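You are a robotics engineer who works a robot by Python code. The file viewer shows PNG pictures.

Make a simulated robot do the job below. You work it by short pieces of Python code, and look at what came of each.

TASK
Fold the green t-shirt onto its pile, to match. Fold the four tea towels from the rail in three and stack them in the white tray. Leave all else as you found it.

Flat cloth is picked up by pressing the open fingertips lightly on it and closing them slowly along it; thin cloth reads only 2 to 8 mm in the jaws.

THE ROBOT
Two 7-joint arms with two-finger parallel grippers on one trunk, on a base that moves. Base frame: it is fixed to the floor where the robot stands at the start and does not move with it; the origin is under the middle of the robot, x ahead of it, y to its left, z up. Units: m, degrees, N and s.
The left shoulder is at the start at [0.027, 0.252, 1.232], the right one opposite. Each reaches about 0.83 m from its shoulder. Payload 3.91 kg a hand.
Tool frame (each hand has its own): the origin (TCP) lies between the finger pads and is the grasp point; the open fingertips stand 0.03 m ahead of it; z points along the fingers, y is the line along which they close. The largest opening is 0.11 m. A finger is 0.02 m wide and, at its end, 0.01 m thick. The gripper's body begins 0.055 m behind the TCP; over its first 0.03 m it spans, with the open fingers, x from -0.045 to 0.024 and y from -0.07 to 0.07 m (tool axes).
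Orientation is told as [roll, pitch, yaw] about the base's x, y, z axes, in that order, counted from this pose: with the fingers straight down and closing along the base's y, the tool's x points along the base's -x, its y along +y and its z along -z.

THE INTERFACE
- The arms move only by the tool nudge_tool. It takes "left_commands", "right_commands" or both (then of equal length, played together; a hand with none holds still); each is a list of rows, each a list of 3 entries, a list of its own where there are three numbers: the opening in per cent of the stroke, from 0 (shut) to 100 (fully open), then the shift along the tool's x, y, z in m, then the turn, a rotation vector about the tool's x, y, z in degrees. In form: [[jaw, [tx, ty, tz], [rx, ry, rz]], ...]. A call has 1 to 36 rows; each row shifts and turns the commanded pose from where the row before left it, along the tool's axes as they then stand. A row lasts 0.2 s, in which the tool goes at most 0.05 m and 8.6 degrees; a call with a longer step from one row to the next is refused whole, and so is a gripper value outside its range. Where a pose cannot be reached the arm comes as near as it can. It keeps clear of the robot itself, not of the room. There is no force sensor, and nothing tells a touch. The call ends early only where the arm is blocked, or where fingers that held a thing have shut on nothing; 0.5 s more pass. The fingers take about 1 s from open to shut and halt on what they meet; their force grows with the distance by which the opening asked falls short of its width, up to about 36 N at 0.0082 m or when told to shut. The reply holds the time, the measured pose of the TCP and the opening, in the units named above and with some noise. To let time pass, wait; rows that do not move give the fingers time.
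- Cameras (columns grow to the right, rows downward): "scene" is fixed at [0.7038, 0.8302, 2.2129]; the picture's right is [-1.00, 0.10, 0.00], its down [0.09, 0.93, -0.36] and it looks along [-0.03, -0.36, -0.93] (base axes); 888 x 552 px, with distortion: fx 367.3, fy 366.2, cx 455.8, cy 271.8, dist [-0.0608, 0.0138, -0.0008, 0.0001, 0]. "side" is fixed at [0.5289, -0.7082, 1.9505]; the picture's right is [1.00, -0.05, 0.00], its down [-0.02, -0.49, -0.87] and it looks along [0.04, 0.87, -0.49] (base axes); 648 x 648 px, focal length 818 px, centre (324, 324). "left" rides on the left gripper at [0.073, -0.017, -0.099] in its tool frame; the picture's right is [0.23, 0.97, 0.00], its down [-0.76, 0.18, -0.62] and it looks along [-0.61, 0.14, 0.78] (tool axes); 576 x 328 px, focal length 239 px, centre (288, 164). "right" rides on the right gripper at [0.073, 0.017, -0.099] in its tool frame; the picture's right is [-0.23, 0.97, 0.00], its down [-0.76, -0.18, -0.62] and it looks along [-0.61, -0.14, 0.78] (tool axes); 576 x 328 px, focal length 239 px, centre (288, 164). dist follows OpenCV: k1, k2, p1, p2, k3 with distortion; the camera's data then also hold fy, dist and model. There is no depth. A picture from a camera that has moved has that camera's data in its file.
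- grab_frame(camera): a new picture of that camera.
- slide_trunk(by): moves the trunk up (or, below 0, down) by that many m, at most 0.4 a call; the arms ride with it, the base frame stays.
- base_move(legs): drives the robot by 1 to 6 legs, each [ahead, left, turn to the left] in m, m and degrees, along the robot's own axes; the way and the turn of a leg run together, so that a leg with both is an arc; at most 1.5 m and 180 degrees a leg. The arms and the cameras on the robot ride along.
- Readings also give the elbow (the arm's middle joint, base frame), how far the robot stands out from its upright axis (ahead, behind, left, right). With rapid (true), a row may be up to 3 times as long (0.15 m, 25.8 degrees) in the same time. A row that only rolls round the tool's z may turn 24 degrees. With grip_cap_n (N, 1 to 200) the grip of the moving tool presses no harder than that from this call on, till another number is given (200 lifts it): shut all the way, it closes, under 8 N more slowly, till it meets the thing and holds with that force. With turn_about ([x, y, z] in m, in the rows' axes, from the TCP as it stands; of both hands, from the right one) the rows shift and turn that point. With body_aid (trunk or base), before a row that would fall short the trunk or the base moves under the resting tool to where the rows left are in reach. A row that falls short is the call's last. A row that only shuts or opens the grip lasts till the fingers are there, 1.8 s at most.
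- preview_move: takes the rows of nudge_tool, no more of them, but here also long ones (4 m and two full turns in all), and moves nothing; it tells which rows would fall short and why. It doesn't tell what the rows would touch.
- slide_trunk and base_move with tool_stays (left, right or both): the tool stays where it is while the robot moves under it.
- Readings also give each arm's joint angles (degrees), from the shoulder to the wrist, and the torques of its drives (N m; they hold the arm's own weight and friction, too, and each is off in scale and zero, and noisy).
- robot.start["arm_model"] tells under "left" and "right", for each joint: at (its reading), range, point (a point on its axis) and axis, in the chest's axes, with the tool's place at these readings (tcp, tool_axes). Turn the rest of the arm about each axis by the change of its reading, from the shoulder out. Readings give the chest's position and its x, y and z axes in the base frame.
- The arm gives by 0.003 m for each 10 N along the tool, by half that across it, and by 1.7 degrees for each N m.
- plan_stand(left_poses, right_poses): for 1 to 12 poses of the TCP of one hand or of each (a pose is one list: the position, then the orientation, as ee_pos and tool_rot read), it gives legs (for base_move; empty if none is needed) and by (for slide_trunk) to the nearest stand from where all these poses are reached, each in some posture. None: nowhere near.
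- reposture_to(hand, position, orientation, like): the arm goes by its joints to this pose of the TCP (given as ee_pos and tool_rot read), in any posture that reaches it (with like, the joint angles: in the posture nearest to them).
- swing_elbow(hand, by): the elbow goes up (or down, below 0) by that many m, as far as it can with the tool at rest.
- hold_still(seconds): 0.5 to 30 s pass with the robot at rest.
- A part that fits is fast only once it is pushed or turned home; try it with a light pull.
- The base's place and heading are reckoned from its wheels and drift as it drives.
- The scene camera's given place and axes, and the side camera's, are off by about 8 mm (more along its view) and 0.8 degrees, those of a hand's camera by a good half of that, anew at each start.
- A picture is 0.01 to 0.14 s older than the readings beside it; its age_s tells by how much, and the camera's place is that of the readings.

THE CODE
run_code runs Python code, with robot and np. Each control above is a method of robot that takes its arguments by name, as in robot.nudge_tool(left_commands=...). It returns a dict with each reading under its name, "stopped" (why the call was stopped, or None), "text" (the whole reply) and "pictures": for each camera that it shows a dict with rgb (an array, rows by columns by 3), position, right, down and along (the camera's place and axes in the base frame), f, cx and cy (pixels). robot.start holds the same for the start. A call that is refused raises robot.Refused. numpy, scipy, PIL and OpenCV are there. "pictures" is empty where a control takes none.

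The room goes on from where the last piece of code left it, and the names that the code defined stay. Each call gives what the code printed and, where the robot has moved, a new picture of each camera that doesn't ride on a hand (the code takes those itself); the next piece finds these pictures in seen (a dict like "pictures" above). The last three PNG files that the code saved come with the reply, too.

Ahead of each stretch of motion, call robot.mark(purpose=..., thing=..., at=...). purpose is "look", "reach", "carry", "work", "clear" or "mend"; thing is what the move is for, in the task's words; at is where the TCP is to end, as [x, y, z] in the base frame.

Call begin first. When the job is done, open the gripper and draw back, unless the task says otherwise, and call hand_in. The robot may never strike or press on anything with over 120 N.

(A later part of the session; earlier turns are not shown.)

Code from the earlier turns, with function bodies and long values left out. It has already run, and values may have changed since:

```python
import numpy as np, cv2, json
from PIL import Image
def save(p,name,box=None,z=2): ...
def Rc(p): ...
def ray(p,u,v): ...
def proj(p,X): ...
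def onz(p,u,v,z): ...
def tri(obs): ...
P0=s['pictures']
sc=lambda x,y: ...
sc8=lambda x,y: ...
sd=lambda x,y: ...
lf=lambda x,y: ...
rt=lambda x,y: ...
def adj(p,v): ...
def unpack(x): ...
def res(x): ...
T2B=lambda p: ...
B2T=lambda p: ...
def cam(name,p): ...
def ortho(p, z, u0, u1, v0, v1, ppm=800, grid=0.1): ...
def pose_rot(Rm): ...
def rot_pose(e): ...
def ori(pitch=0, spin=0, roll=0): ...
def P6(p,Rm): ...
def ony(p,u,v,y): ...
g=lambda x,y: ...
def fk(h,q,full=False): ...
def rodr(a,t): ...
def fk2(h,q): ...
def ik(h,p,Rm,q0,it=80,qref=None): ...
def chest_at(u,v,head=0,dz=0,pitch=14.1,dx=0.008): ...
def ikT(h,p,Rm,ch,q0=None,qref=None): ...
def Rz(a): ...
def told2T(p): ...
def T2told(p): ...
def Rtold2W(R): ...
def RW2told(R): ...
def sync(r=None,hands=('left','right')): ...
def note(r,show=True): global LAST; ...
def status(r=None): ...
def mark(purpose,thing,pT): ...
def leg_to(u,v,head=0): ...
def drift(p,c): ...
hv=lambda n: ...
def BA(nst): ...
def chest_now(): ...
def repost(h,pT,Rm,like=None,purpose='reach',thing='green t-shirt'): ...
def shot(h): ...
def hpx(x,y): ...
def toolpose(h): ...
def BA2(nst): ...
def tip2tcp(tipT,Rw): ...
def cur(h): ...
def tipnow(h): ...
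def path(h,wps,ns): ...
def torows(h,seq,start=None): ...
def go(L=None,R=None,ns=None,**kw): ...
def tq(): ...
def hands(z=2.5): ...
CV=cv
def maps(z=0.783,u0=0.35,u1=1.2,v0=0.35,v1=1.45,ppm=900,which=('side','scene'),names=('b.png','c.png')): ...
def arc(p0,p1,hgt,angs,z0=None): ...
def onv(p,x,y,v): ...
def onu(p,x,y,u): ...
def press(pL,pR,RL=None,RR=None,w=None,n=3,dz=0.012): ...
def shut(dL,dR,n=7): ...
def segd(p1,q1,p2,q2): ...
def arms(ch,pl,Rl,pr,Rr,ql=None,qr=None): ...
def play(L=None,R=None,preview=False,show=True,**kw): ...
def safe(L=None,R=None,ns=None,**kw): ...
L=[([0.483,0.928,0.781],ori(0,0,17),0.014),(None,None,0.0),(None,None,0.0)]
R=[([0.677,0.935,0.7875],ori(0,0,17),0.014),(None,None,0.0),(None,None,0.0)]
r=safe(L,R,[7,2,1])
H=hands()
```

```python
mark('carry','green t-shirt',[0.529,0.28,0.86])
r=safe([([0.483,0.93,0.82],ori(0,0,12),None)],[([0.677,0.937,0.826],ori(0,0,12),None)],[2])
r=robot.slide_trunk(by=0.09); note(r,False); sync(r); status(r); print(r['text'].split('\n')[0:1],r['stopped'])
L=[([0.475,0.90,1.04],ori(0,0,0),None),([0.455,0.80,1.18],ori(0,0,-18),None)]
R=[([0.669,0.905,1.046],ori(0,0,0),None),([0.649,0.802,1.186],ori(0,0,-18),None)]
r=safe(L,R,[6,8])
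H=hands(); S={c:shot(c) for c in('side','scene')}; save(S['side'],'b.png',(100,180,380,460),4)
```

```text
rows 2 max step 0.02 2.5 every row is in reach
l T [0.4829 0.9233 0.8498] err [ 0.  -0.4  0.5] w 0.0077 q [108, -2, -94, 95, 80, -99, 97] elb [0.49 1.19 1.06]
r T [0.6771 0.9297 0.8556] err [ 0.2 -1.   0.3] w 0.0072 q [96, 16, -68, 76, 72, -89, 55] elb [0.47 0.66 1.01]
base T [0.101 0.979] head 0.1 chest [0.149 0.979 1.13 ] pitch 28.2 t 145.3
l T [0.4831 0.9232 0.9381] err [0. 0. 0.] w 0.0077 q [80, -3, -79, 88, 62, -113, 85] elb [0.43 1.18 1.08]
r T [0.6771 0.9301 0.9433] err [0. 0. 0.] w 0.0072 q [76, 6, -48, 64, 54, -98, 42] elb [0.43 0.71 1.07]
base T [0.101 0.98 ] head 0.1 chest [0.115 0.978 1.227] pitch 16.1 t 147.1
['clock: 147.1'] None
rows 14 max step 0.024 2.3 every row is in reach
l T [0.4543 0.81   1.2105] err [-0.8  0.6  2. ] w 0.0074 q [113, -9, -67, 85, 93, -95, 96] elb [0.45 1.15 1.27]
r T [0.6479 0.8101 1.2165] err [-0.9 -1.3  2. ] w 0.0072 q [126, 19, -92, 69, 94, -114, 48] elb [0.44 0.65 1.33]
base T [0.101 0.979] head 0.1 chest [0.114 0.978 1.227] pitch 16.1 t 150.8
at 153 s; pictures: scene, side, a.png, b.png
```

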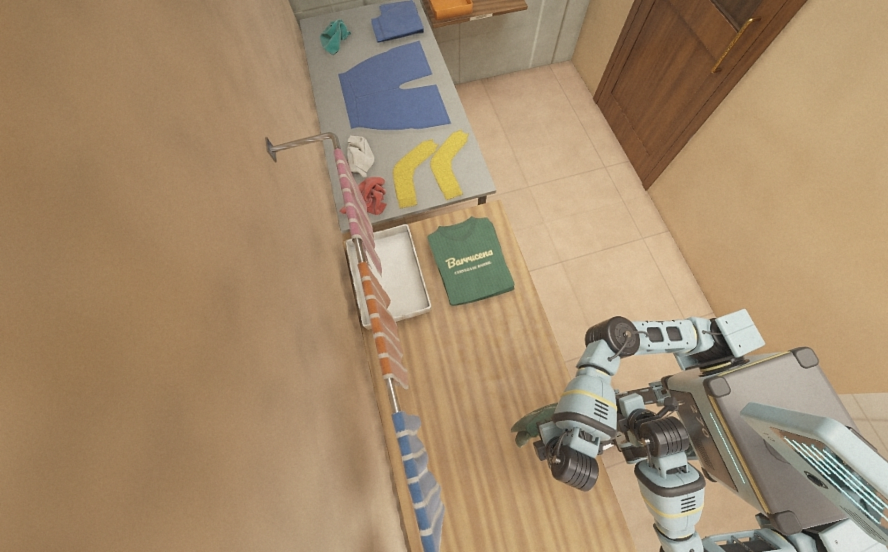

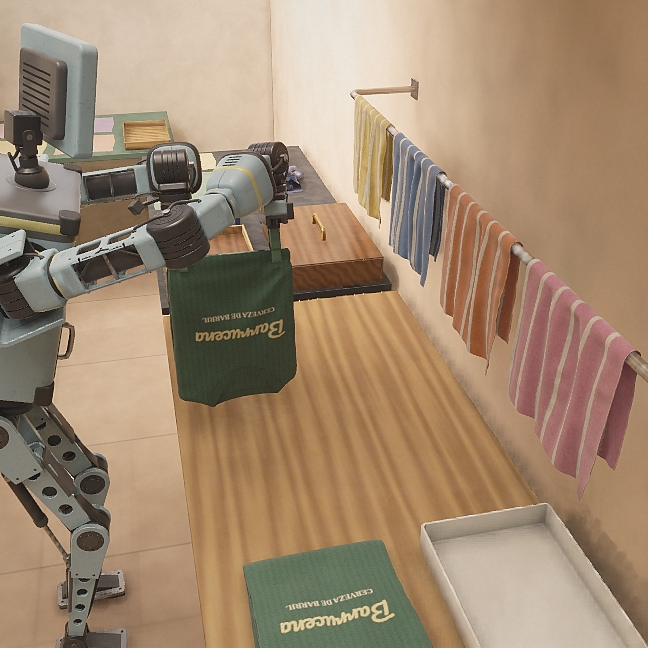

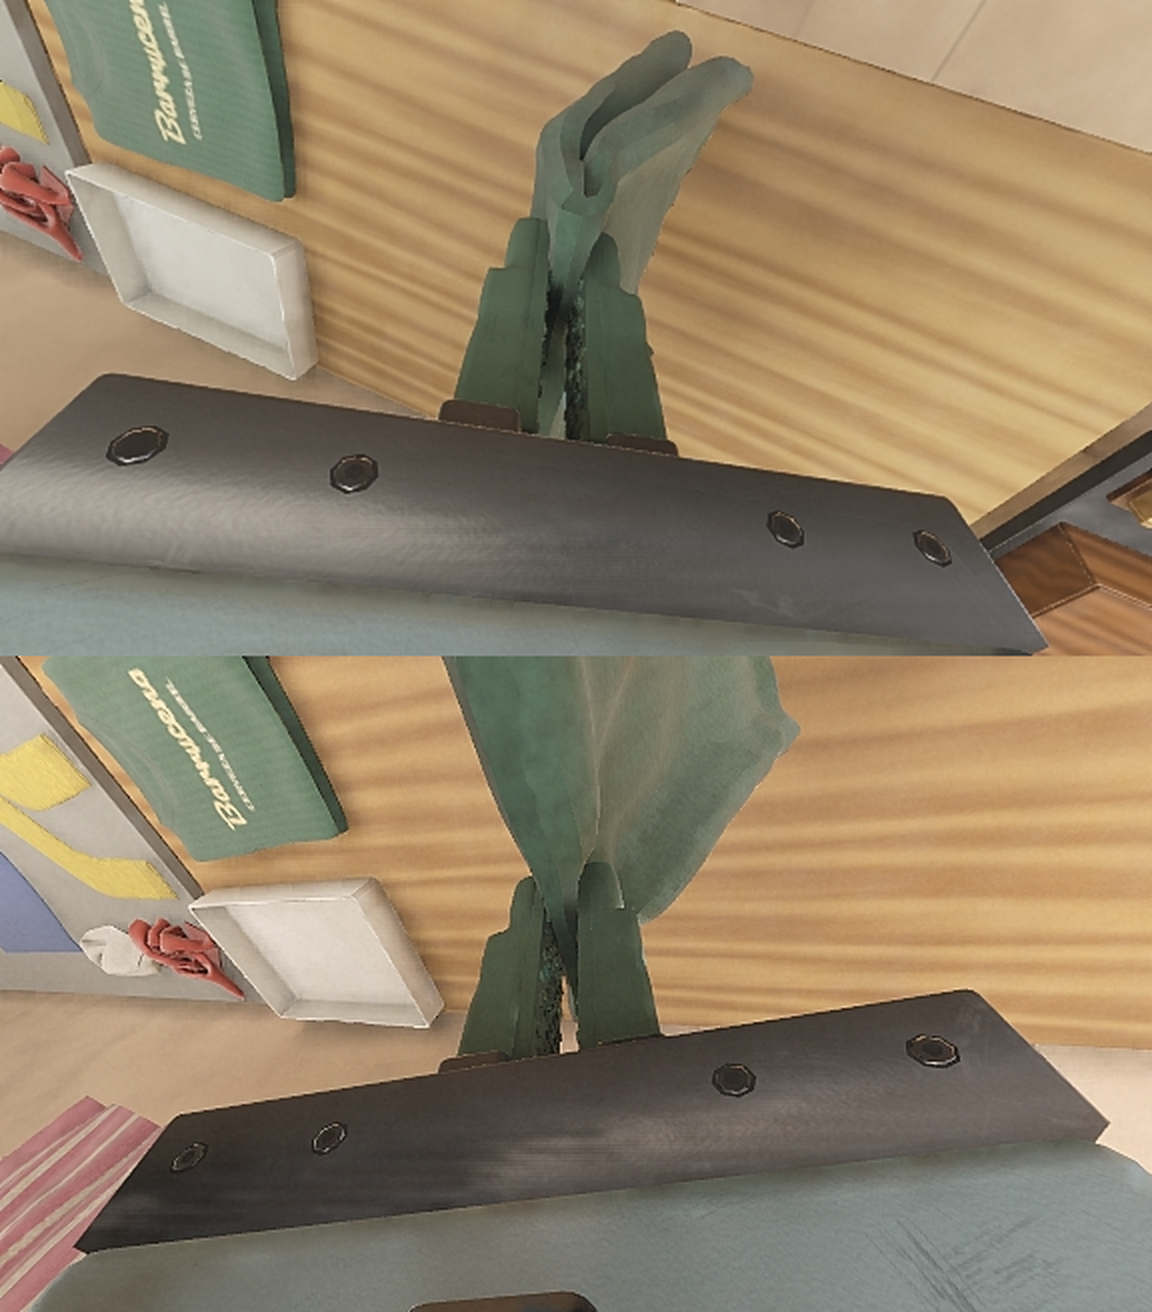

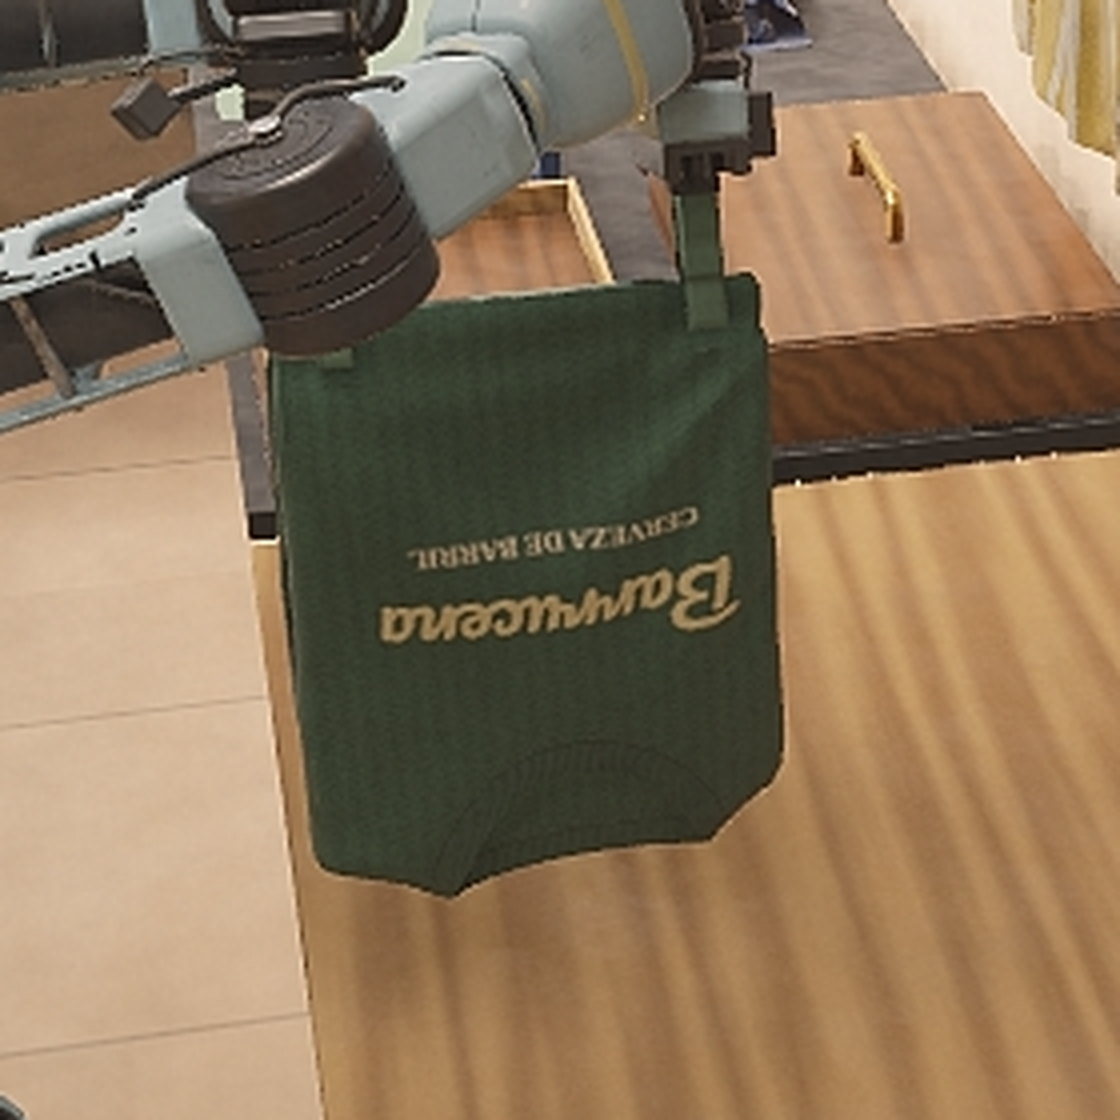

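```python
for x,y in ((452,897),(712,838),(318,862),(783,775),(270,352),(757,275)):
    print(np.round(onv(S['side'],100+x/4-.5,180+y/4-.5,0.80),3))
r=robot.base_move(legs=[leg_to(0.175,0.21)]); note(r,False); sync(r); status(r); tq()
H=hands(); S={c:shot(c) for c in('side','scene')}; save(S['scene'],'b.png',(380,150,620,350),5)
```

```text
[0.488 0.8   0.837]
[0.643 0.8   0.855]
[0.414 0.8   0.873]
[0.686 0.8   0.893]
[0.418 0.8   1.197]
[0.678 0.8   1.215]
l T [0.535  0.0448 1.2102] err [0. 0. 0.] w 0.0074 q [113, -9, -67, 85, 93, -95, 96] elb [0.53 0.39 1.27]
r T [0.7287 0.0463 1.2157] err [0. 0. 0.] w 0.0072 q [126, 18, -92, 69, 94, -114, 48] elb [ 0.52 -0.12  1.33]
base T [0.181 0.211] head 0.7 chest [0.194 0.211 1.227] pitch 16.2 t 160.1
l tip [0.5351 0.0355 1.1817] tq [17.23, 1.5, 6.87, 0.59, 0.04, 0.44, 0.05]
r tip [0.7288 0.0372 1.1871] tq [21.29, 0.2, 5.61, -1.61, -0.24, -0.27, -0.1]
at 161 s; pictures: scene, side, a.png, b.png
```

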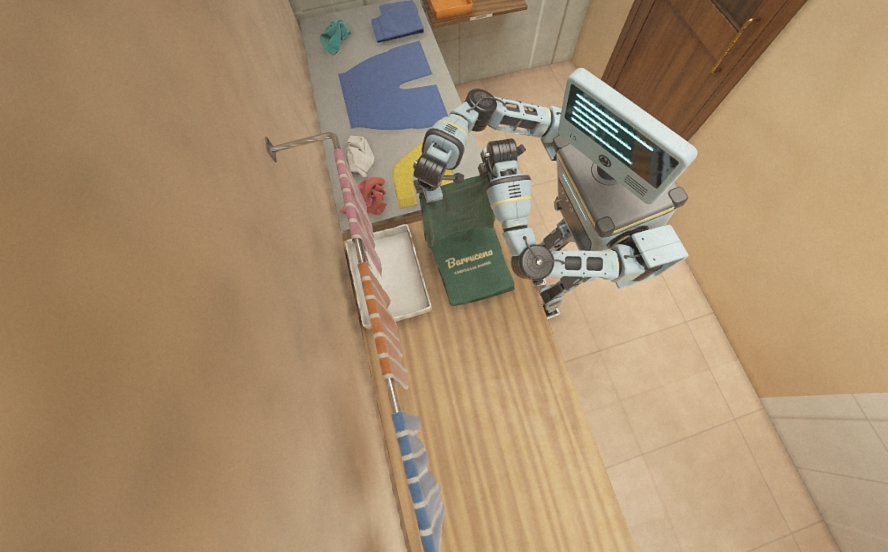

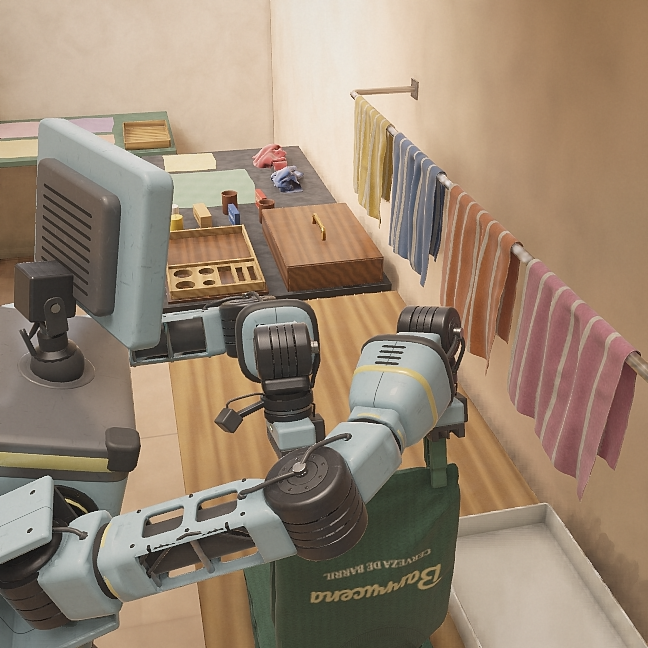

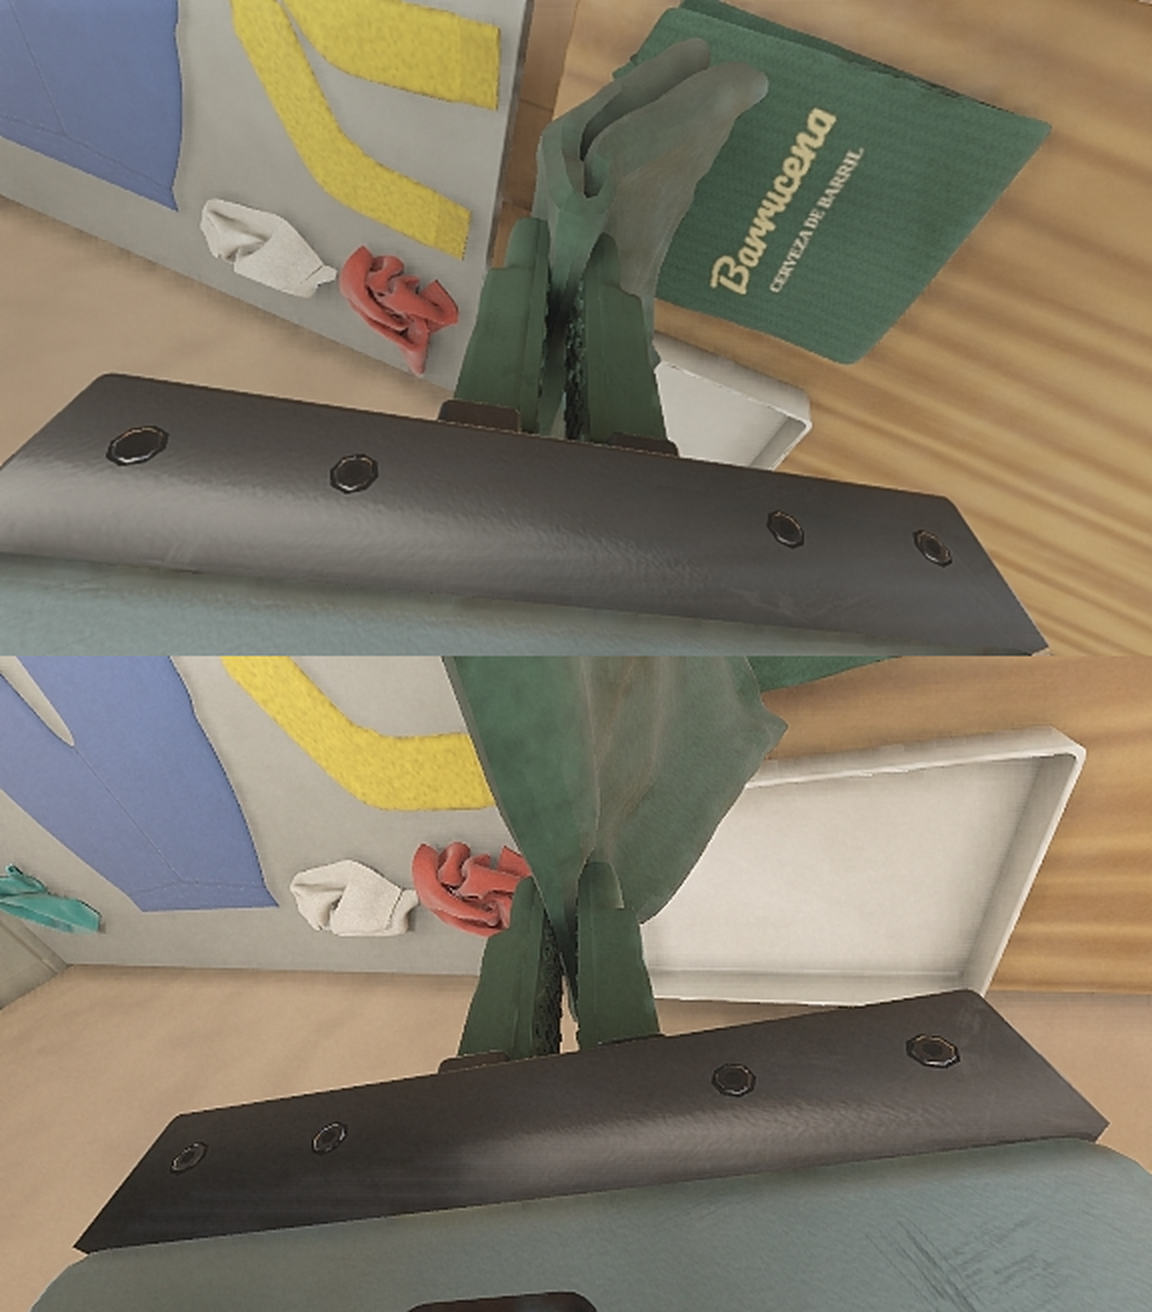

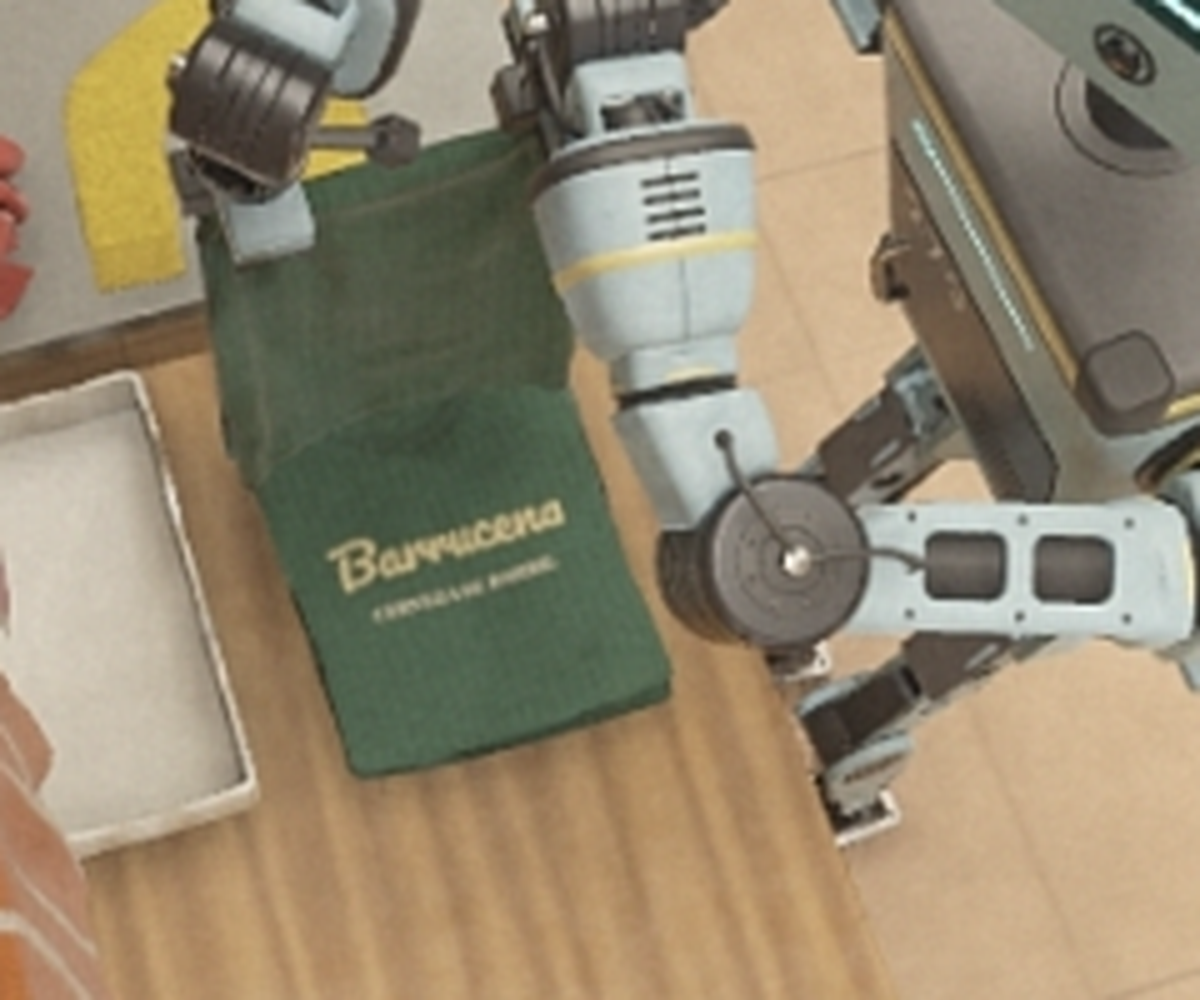

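```python
status()
H={h:shot(h) for h in('left','right')}
Image.fromarray(ortho(H['left'],0.808,0.42,0.9,-0.12,0.38,2000,0.05)).save('a.png')
Image.fromarray(ortho(P0['scene'] if False else adj(P0['scene'],CV['scene']),0.808,0.42,0.9,-0.12,0.38,2000,0.05)).save('b.png')
Image.fromarray(ortho(H['right'],0.837,0.7,1.15,-0.12,0.38,2000,0.05)).save('c.png')
```

```text
l T [0.535  0.0448 1.2102] err [0. 0. 0.] w 0.0074 q [113, -9, -67, 85, 93, -95, 96] elb [0.53 0.39 1.27]
r T [0.7287 0.0463 1.2157] err [0. 0. 0.] w 0.0072 q [126, 18, -92, 69, 94, -114, 48] elb [ 0.52 -0.12  1.33]
base T [0.181 0.211] head 0.7 chest [0.194 0.211 1.227] pitch 16.2 t 160.1
at 161 s; pictures: a.png, b.png, c.png
```

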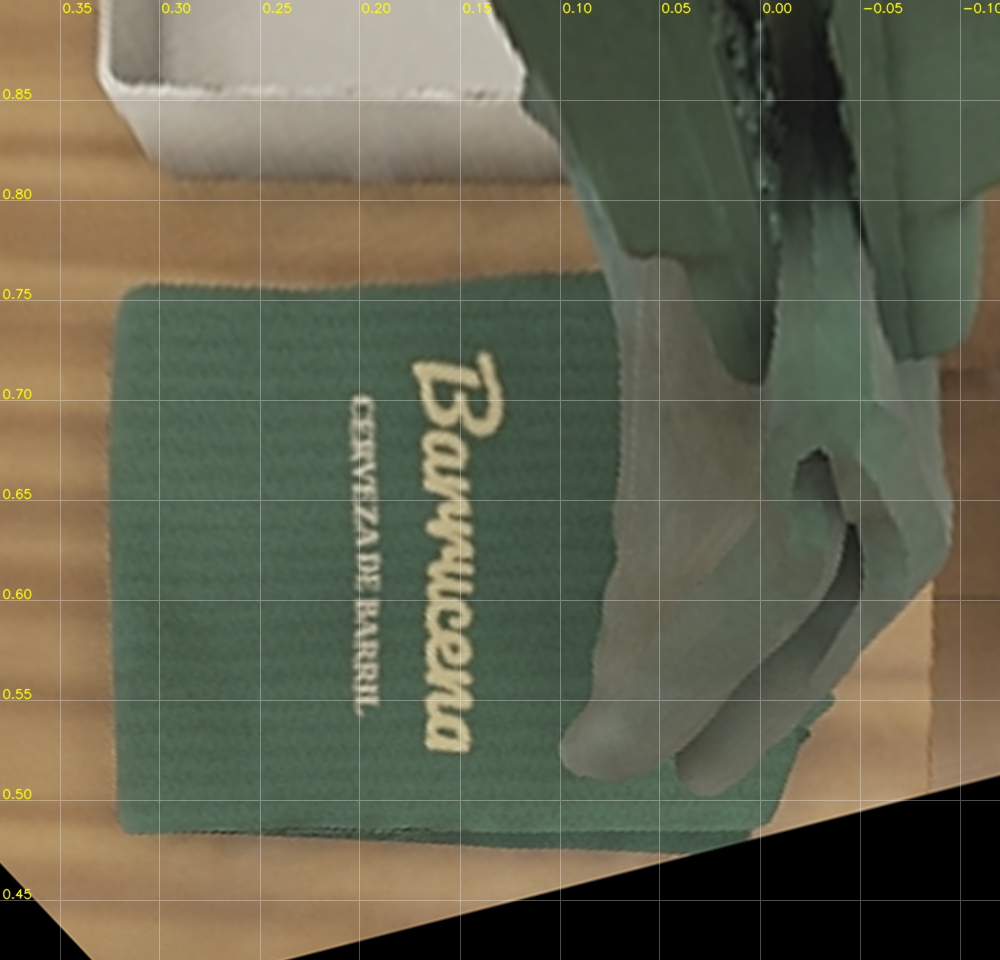

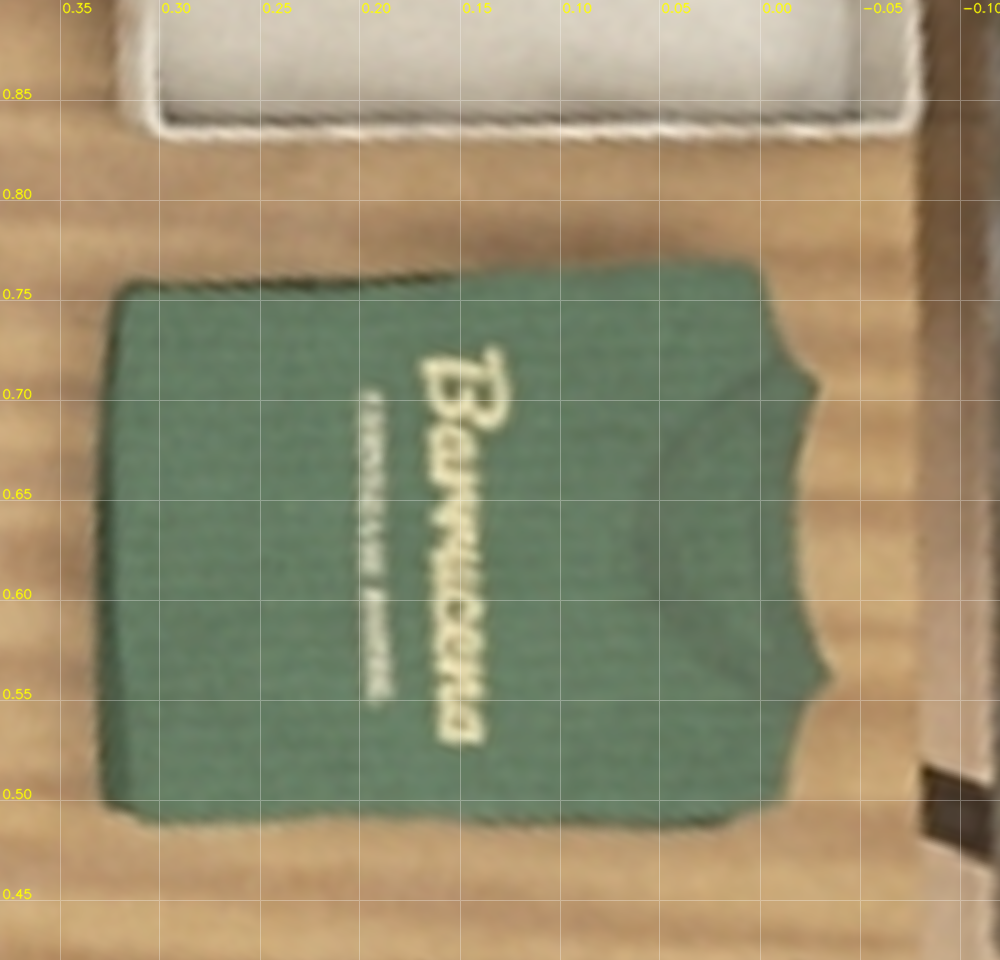

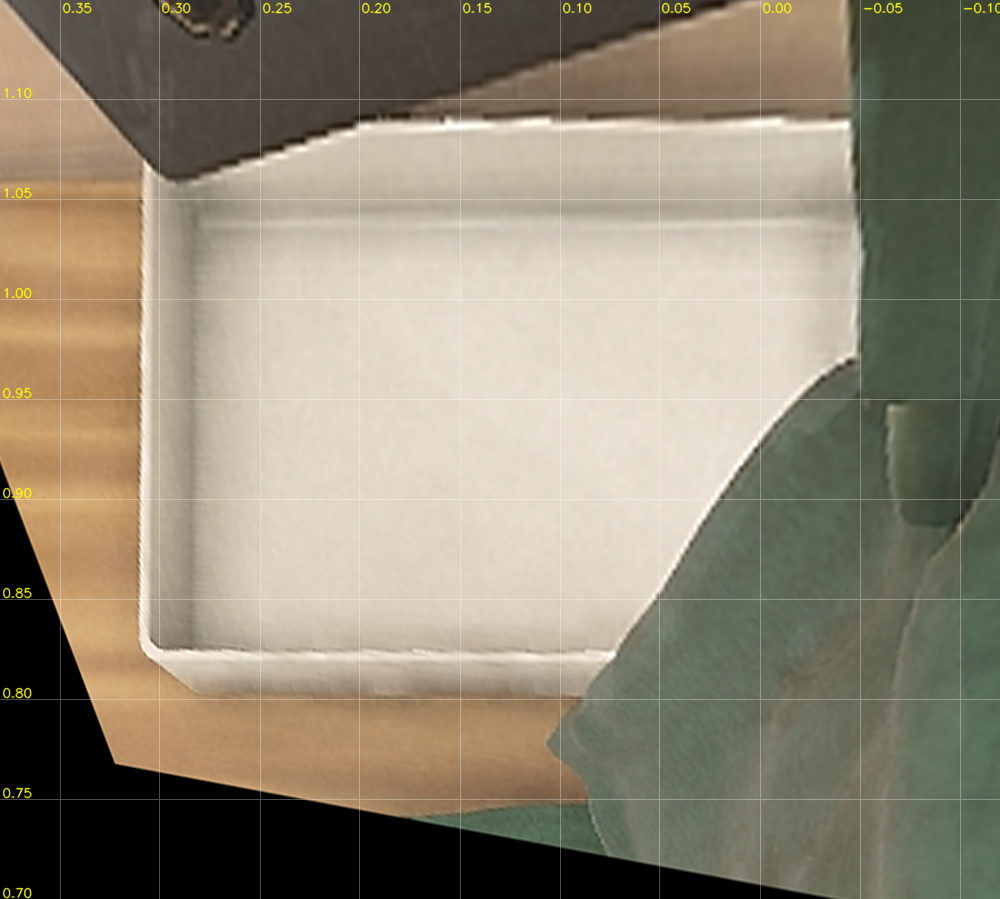

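```python
mark('carry','green t-shirt',[0.526,0.28,0.86])
def both(ws,du=(0.526,0.720),dz=0.005):
    return [([du[0],v,z],ori(0,0,ro),None) for v,z,ro in ws],[([du[1],v+0.002,z+dz],ori(0,0,ro),None) for v,z,ro in ws]
L,R=both([(-0.042,1.168,-30),(-0.030,1.132,-30),(0.005,1.095,-27),(0.075,1.04,-22)])
r=safe(L,R,[5,3,3,4])
H=hands(); S={c:shot(c) for c in('side','scene')}; save(S['scene'],'b.png',(380,150,620,350),5)
```

```text
rows 15 max step 0.0248 2.5 every row is in reach
l T [0.5252 0.086  1.0675] err [-0.7 -0.4 -0.3] w 0.0074 q [97, 4, -78, 104, 81, -82, 99] elb [0.54 0.46 1.17]
r T [0.7193 0.0881 1.073 ] err [-0.7 -0.2  0.2] w 0.0072 q [124, 12, -114, 75, 101, -94, 58] elb [ 0.53 -0.08  1.31]
base T [0.181 0.21 ] head 0.7 chest [0.193 0.21  1.227] pitch 16.1 t 164.9
at 165 s; pictures: scene, side, a.png, b.png
```

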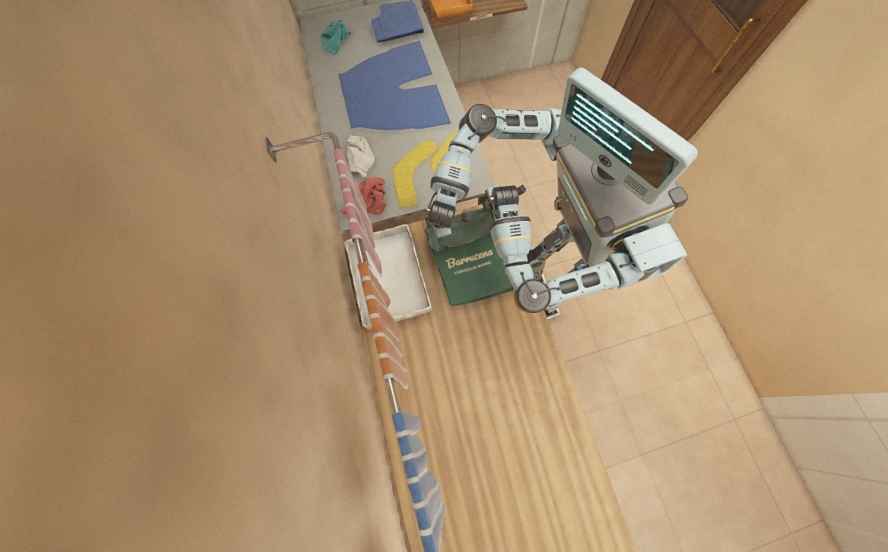

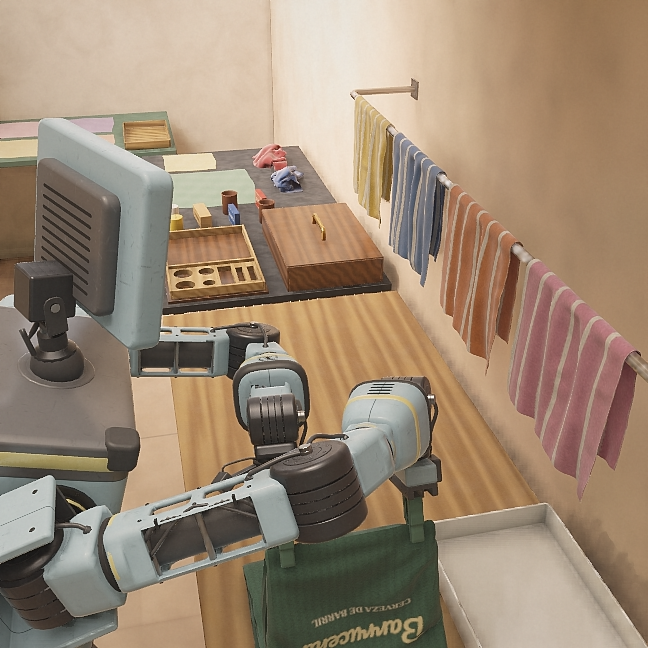

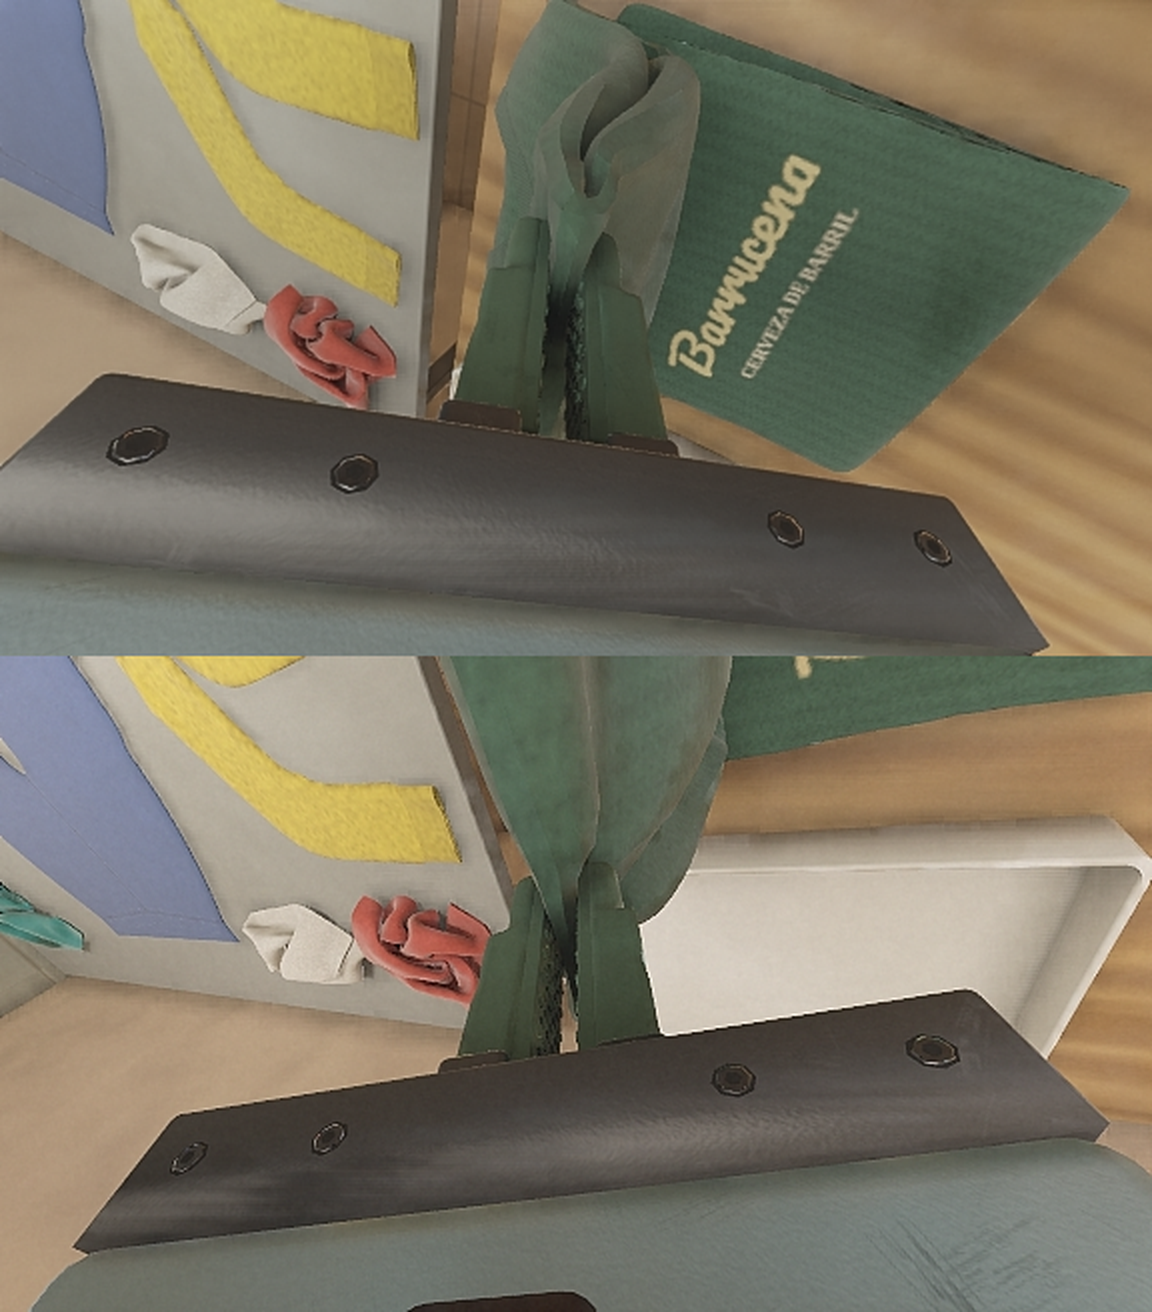

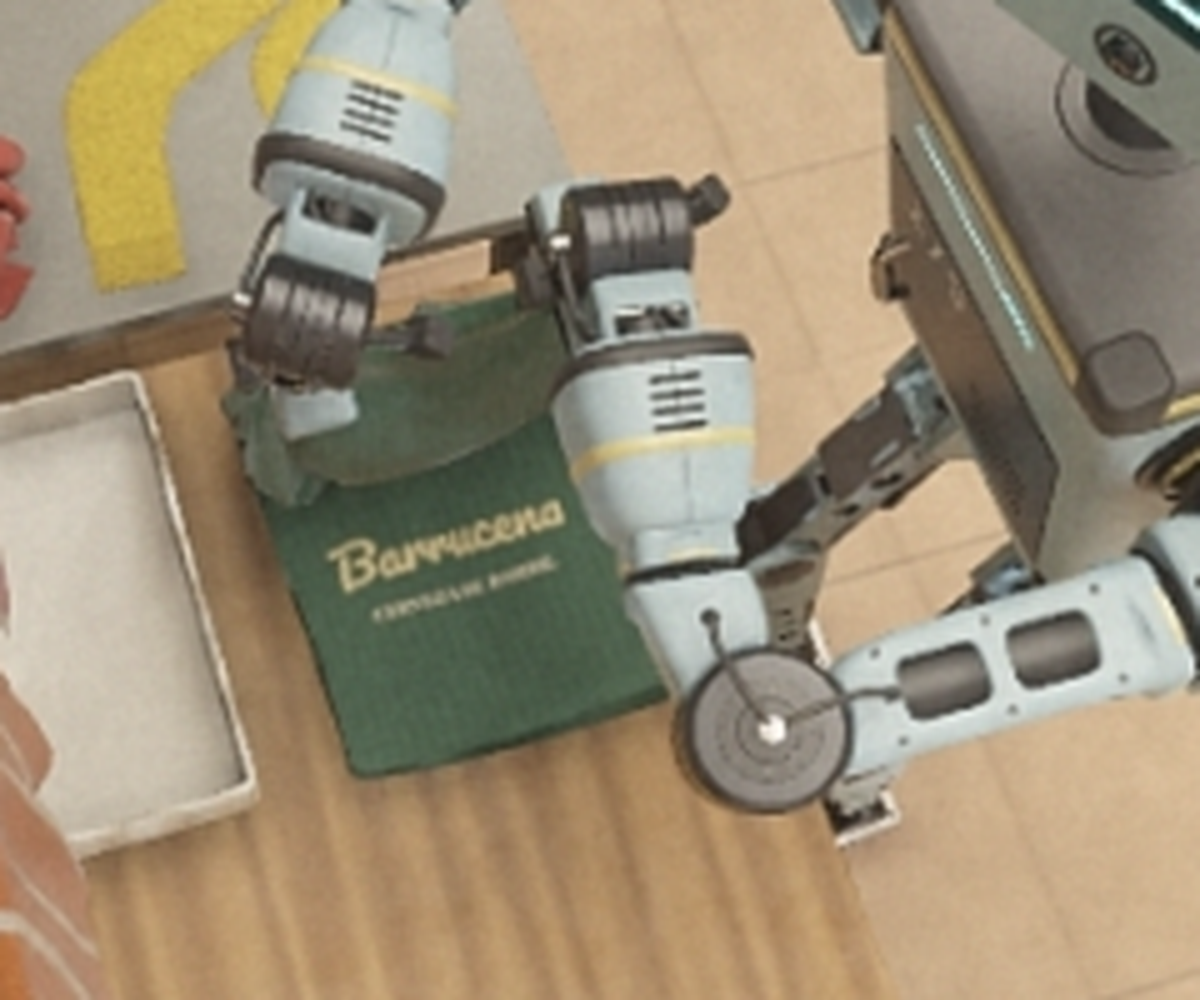

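```python
import inspect
print(tipnow('left'), tipnow('right'))
hands()
p=shot('scene'); 
maps(0.81,0.35,0.95,-0.2,0.5,1200)
```

```text
[0.52521272 0.07474631 1.03968453] [0.71932168 0.07692554 1.04516495]
at 165 s; pictures: a.png, b.png, c.png
```

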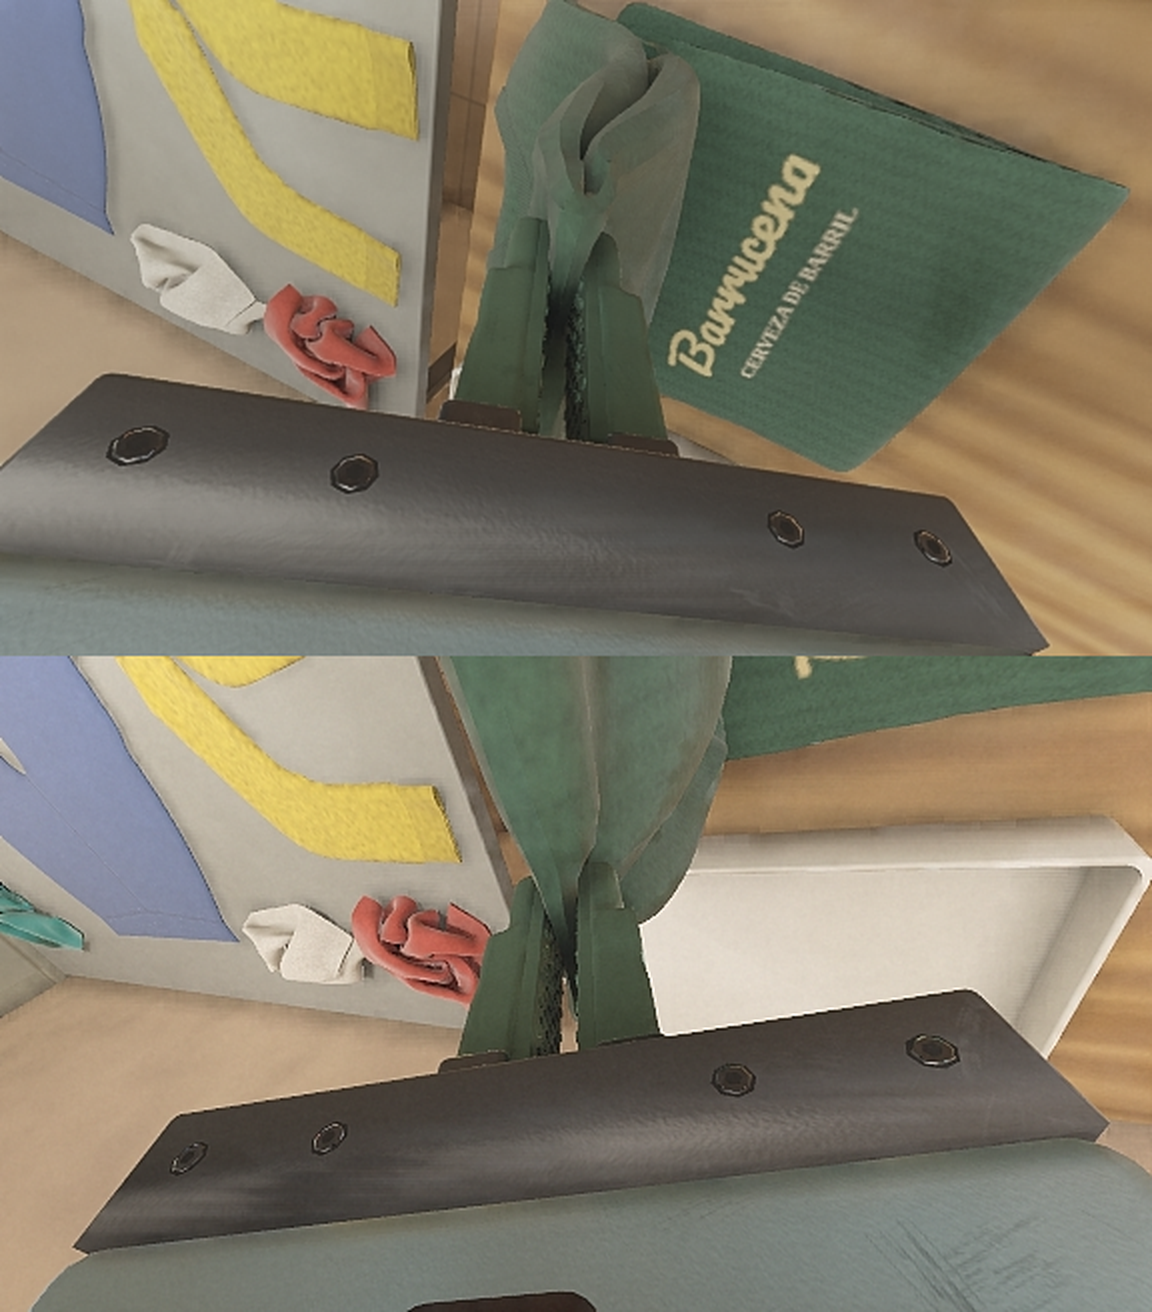

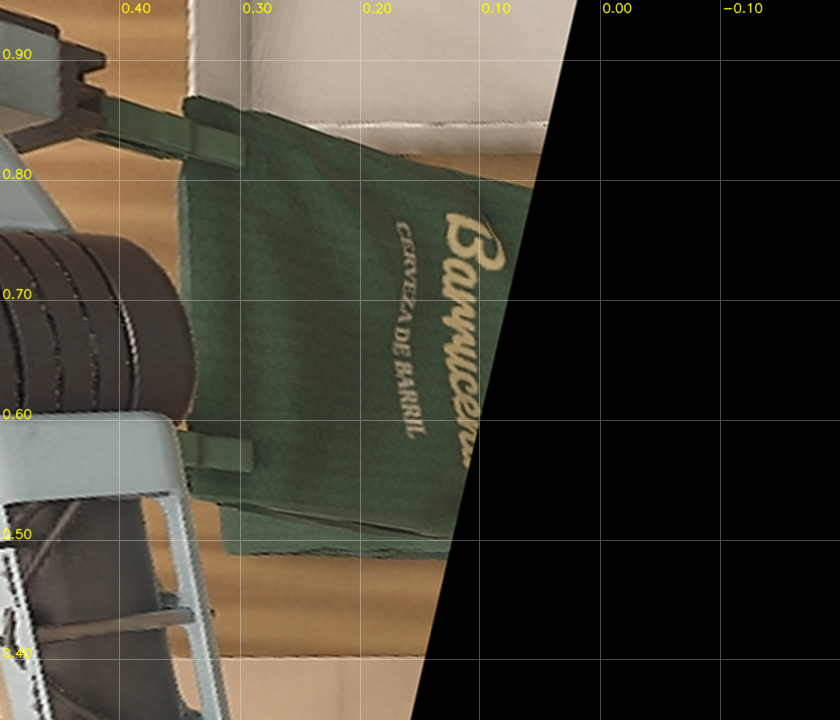

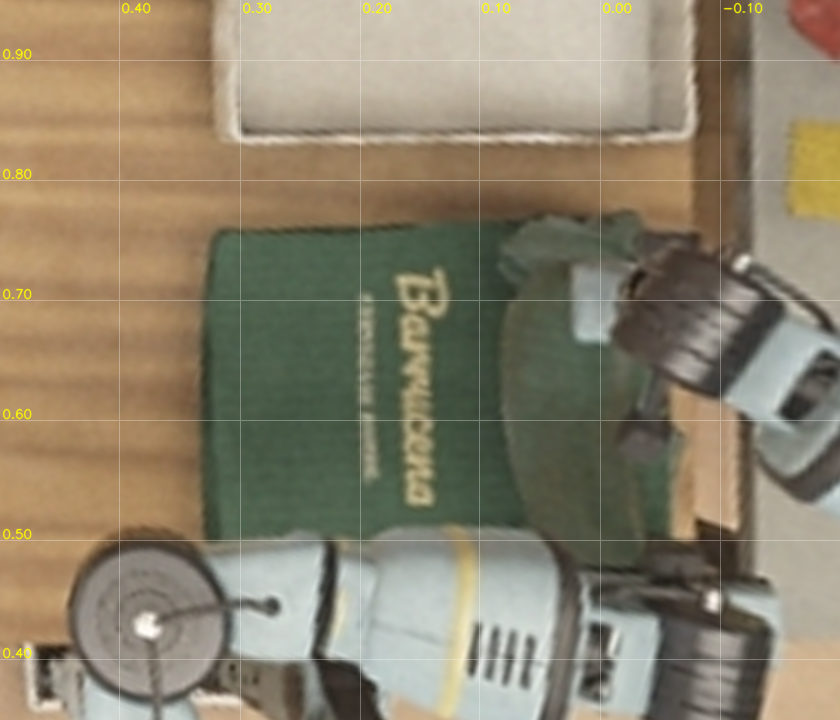

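```python
mark('carry','green t-shirt',[0.526,0.16,1.0])
L,R=both([(0.16,0.985,-15)])
r=safe(L,R,[6])
hands()
maps(0.81,0.35,0.95,-0.2,0.5,1200)
```

```text
rows 6 max step 0.0163 1.2 every row is in reach
l T [0.5258 0.1679 1.0137] err [-0.2  0.1 -0.3] w 0.0074 q [93, 15, -82, 114, 79, -84, 97] elb [0.53 0.52 1.15]
r T [0.7192 0.1703 1.019 ] err [-0.9  0.4  0. ] w 0.0072 q [117, 2, -112, 66, 102, -88, 61] elb [ 0.54 -0.02  1.27]
base T [0.181 0.211] head 0.7 chest [0.193 0.211 1.227] pitch 16.0 t 166.9
at 169 s; pictures: scene, side, a.png, b.png, c.png
```

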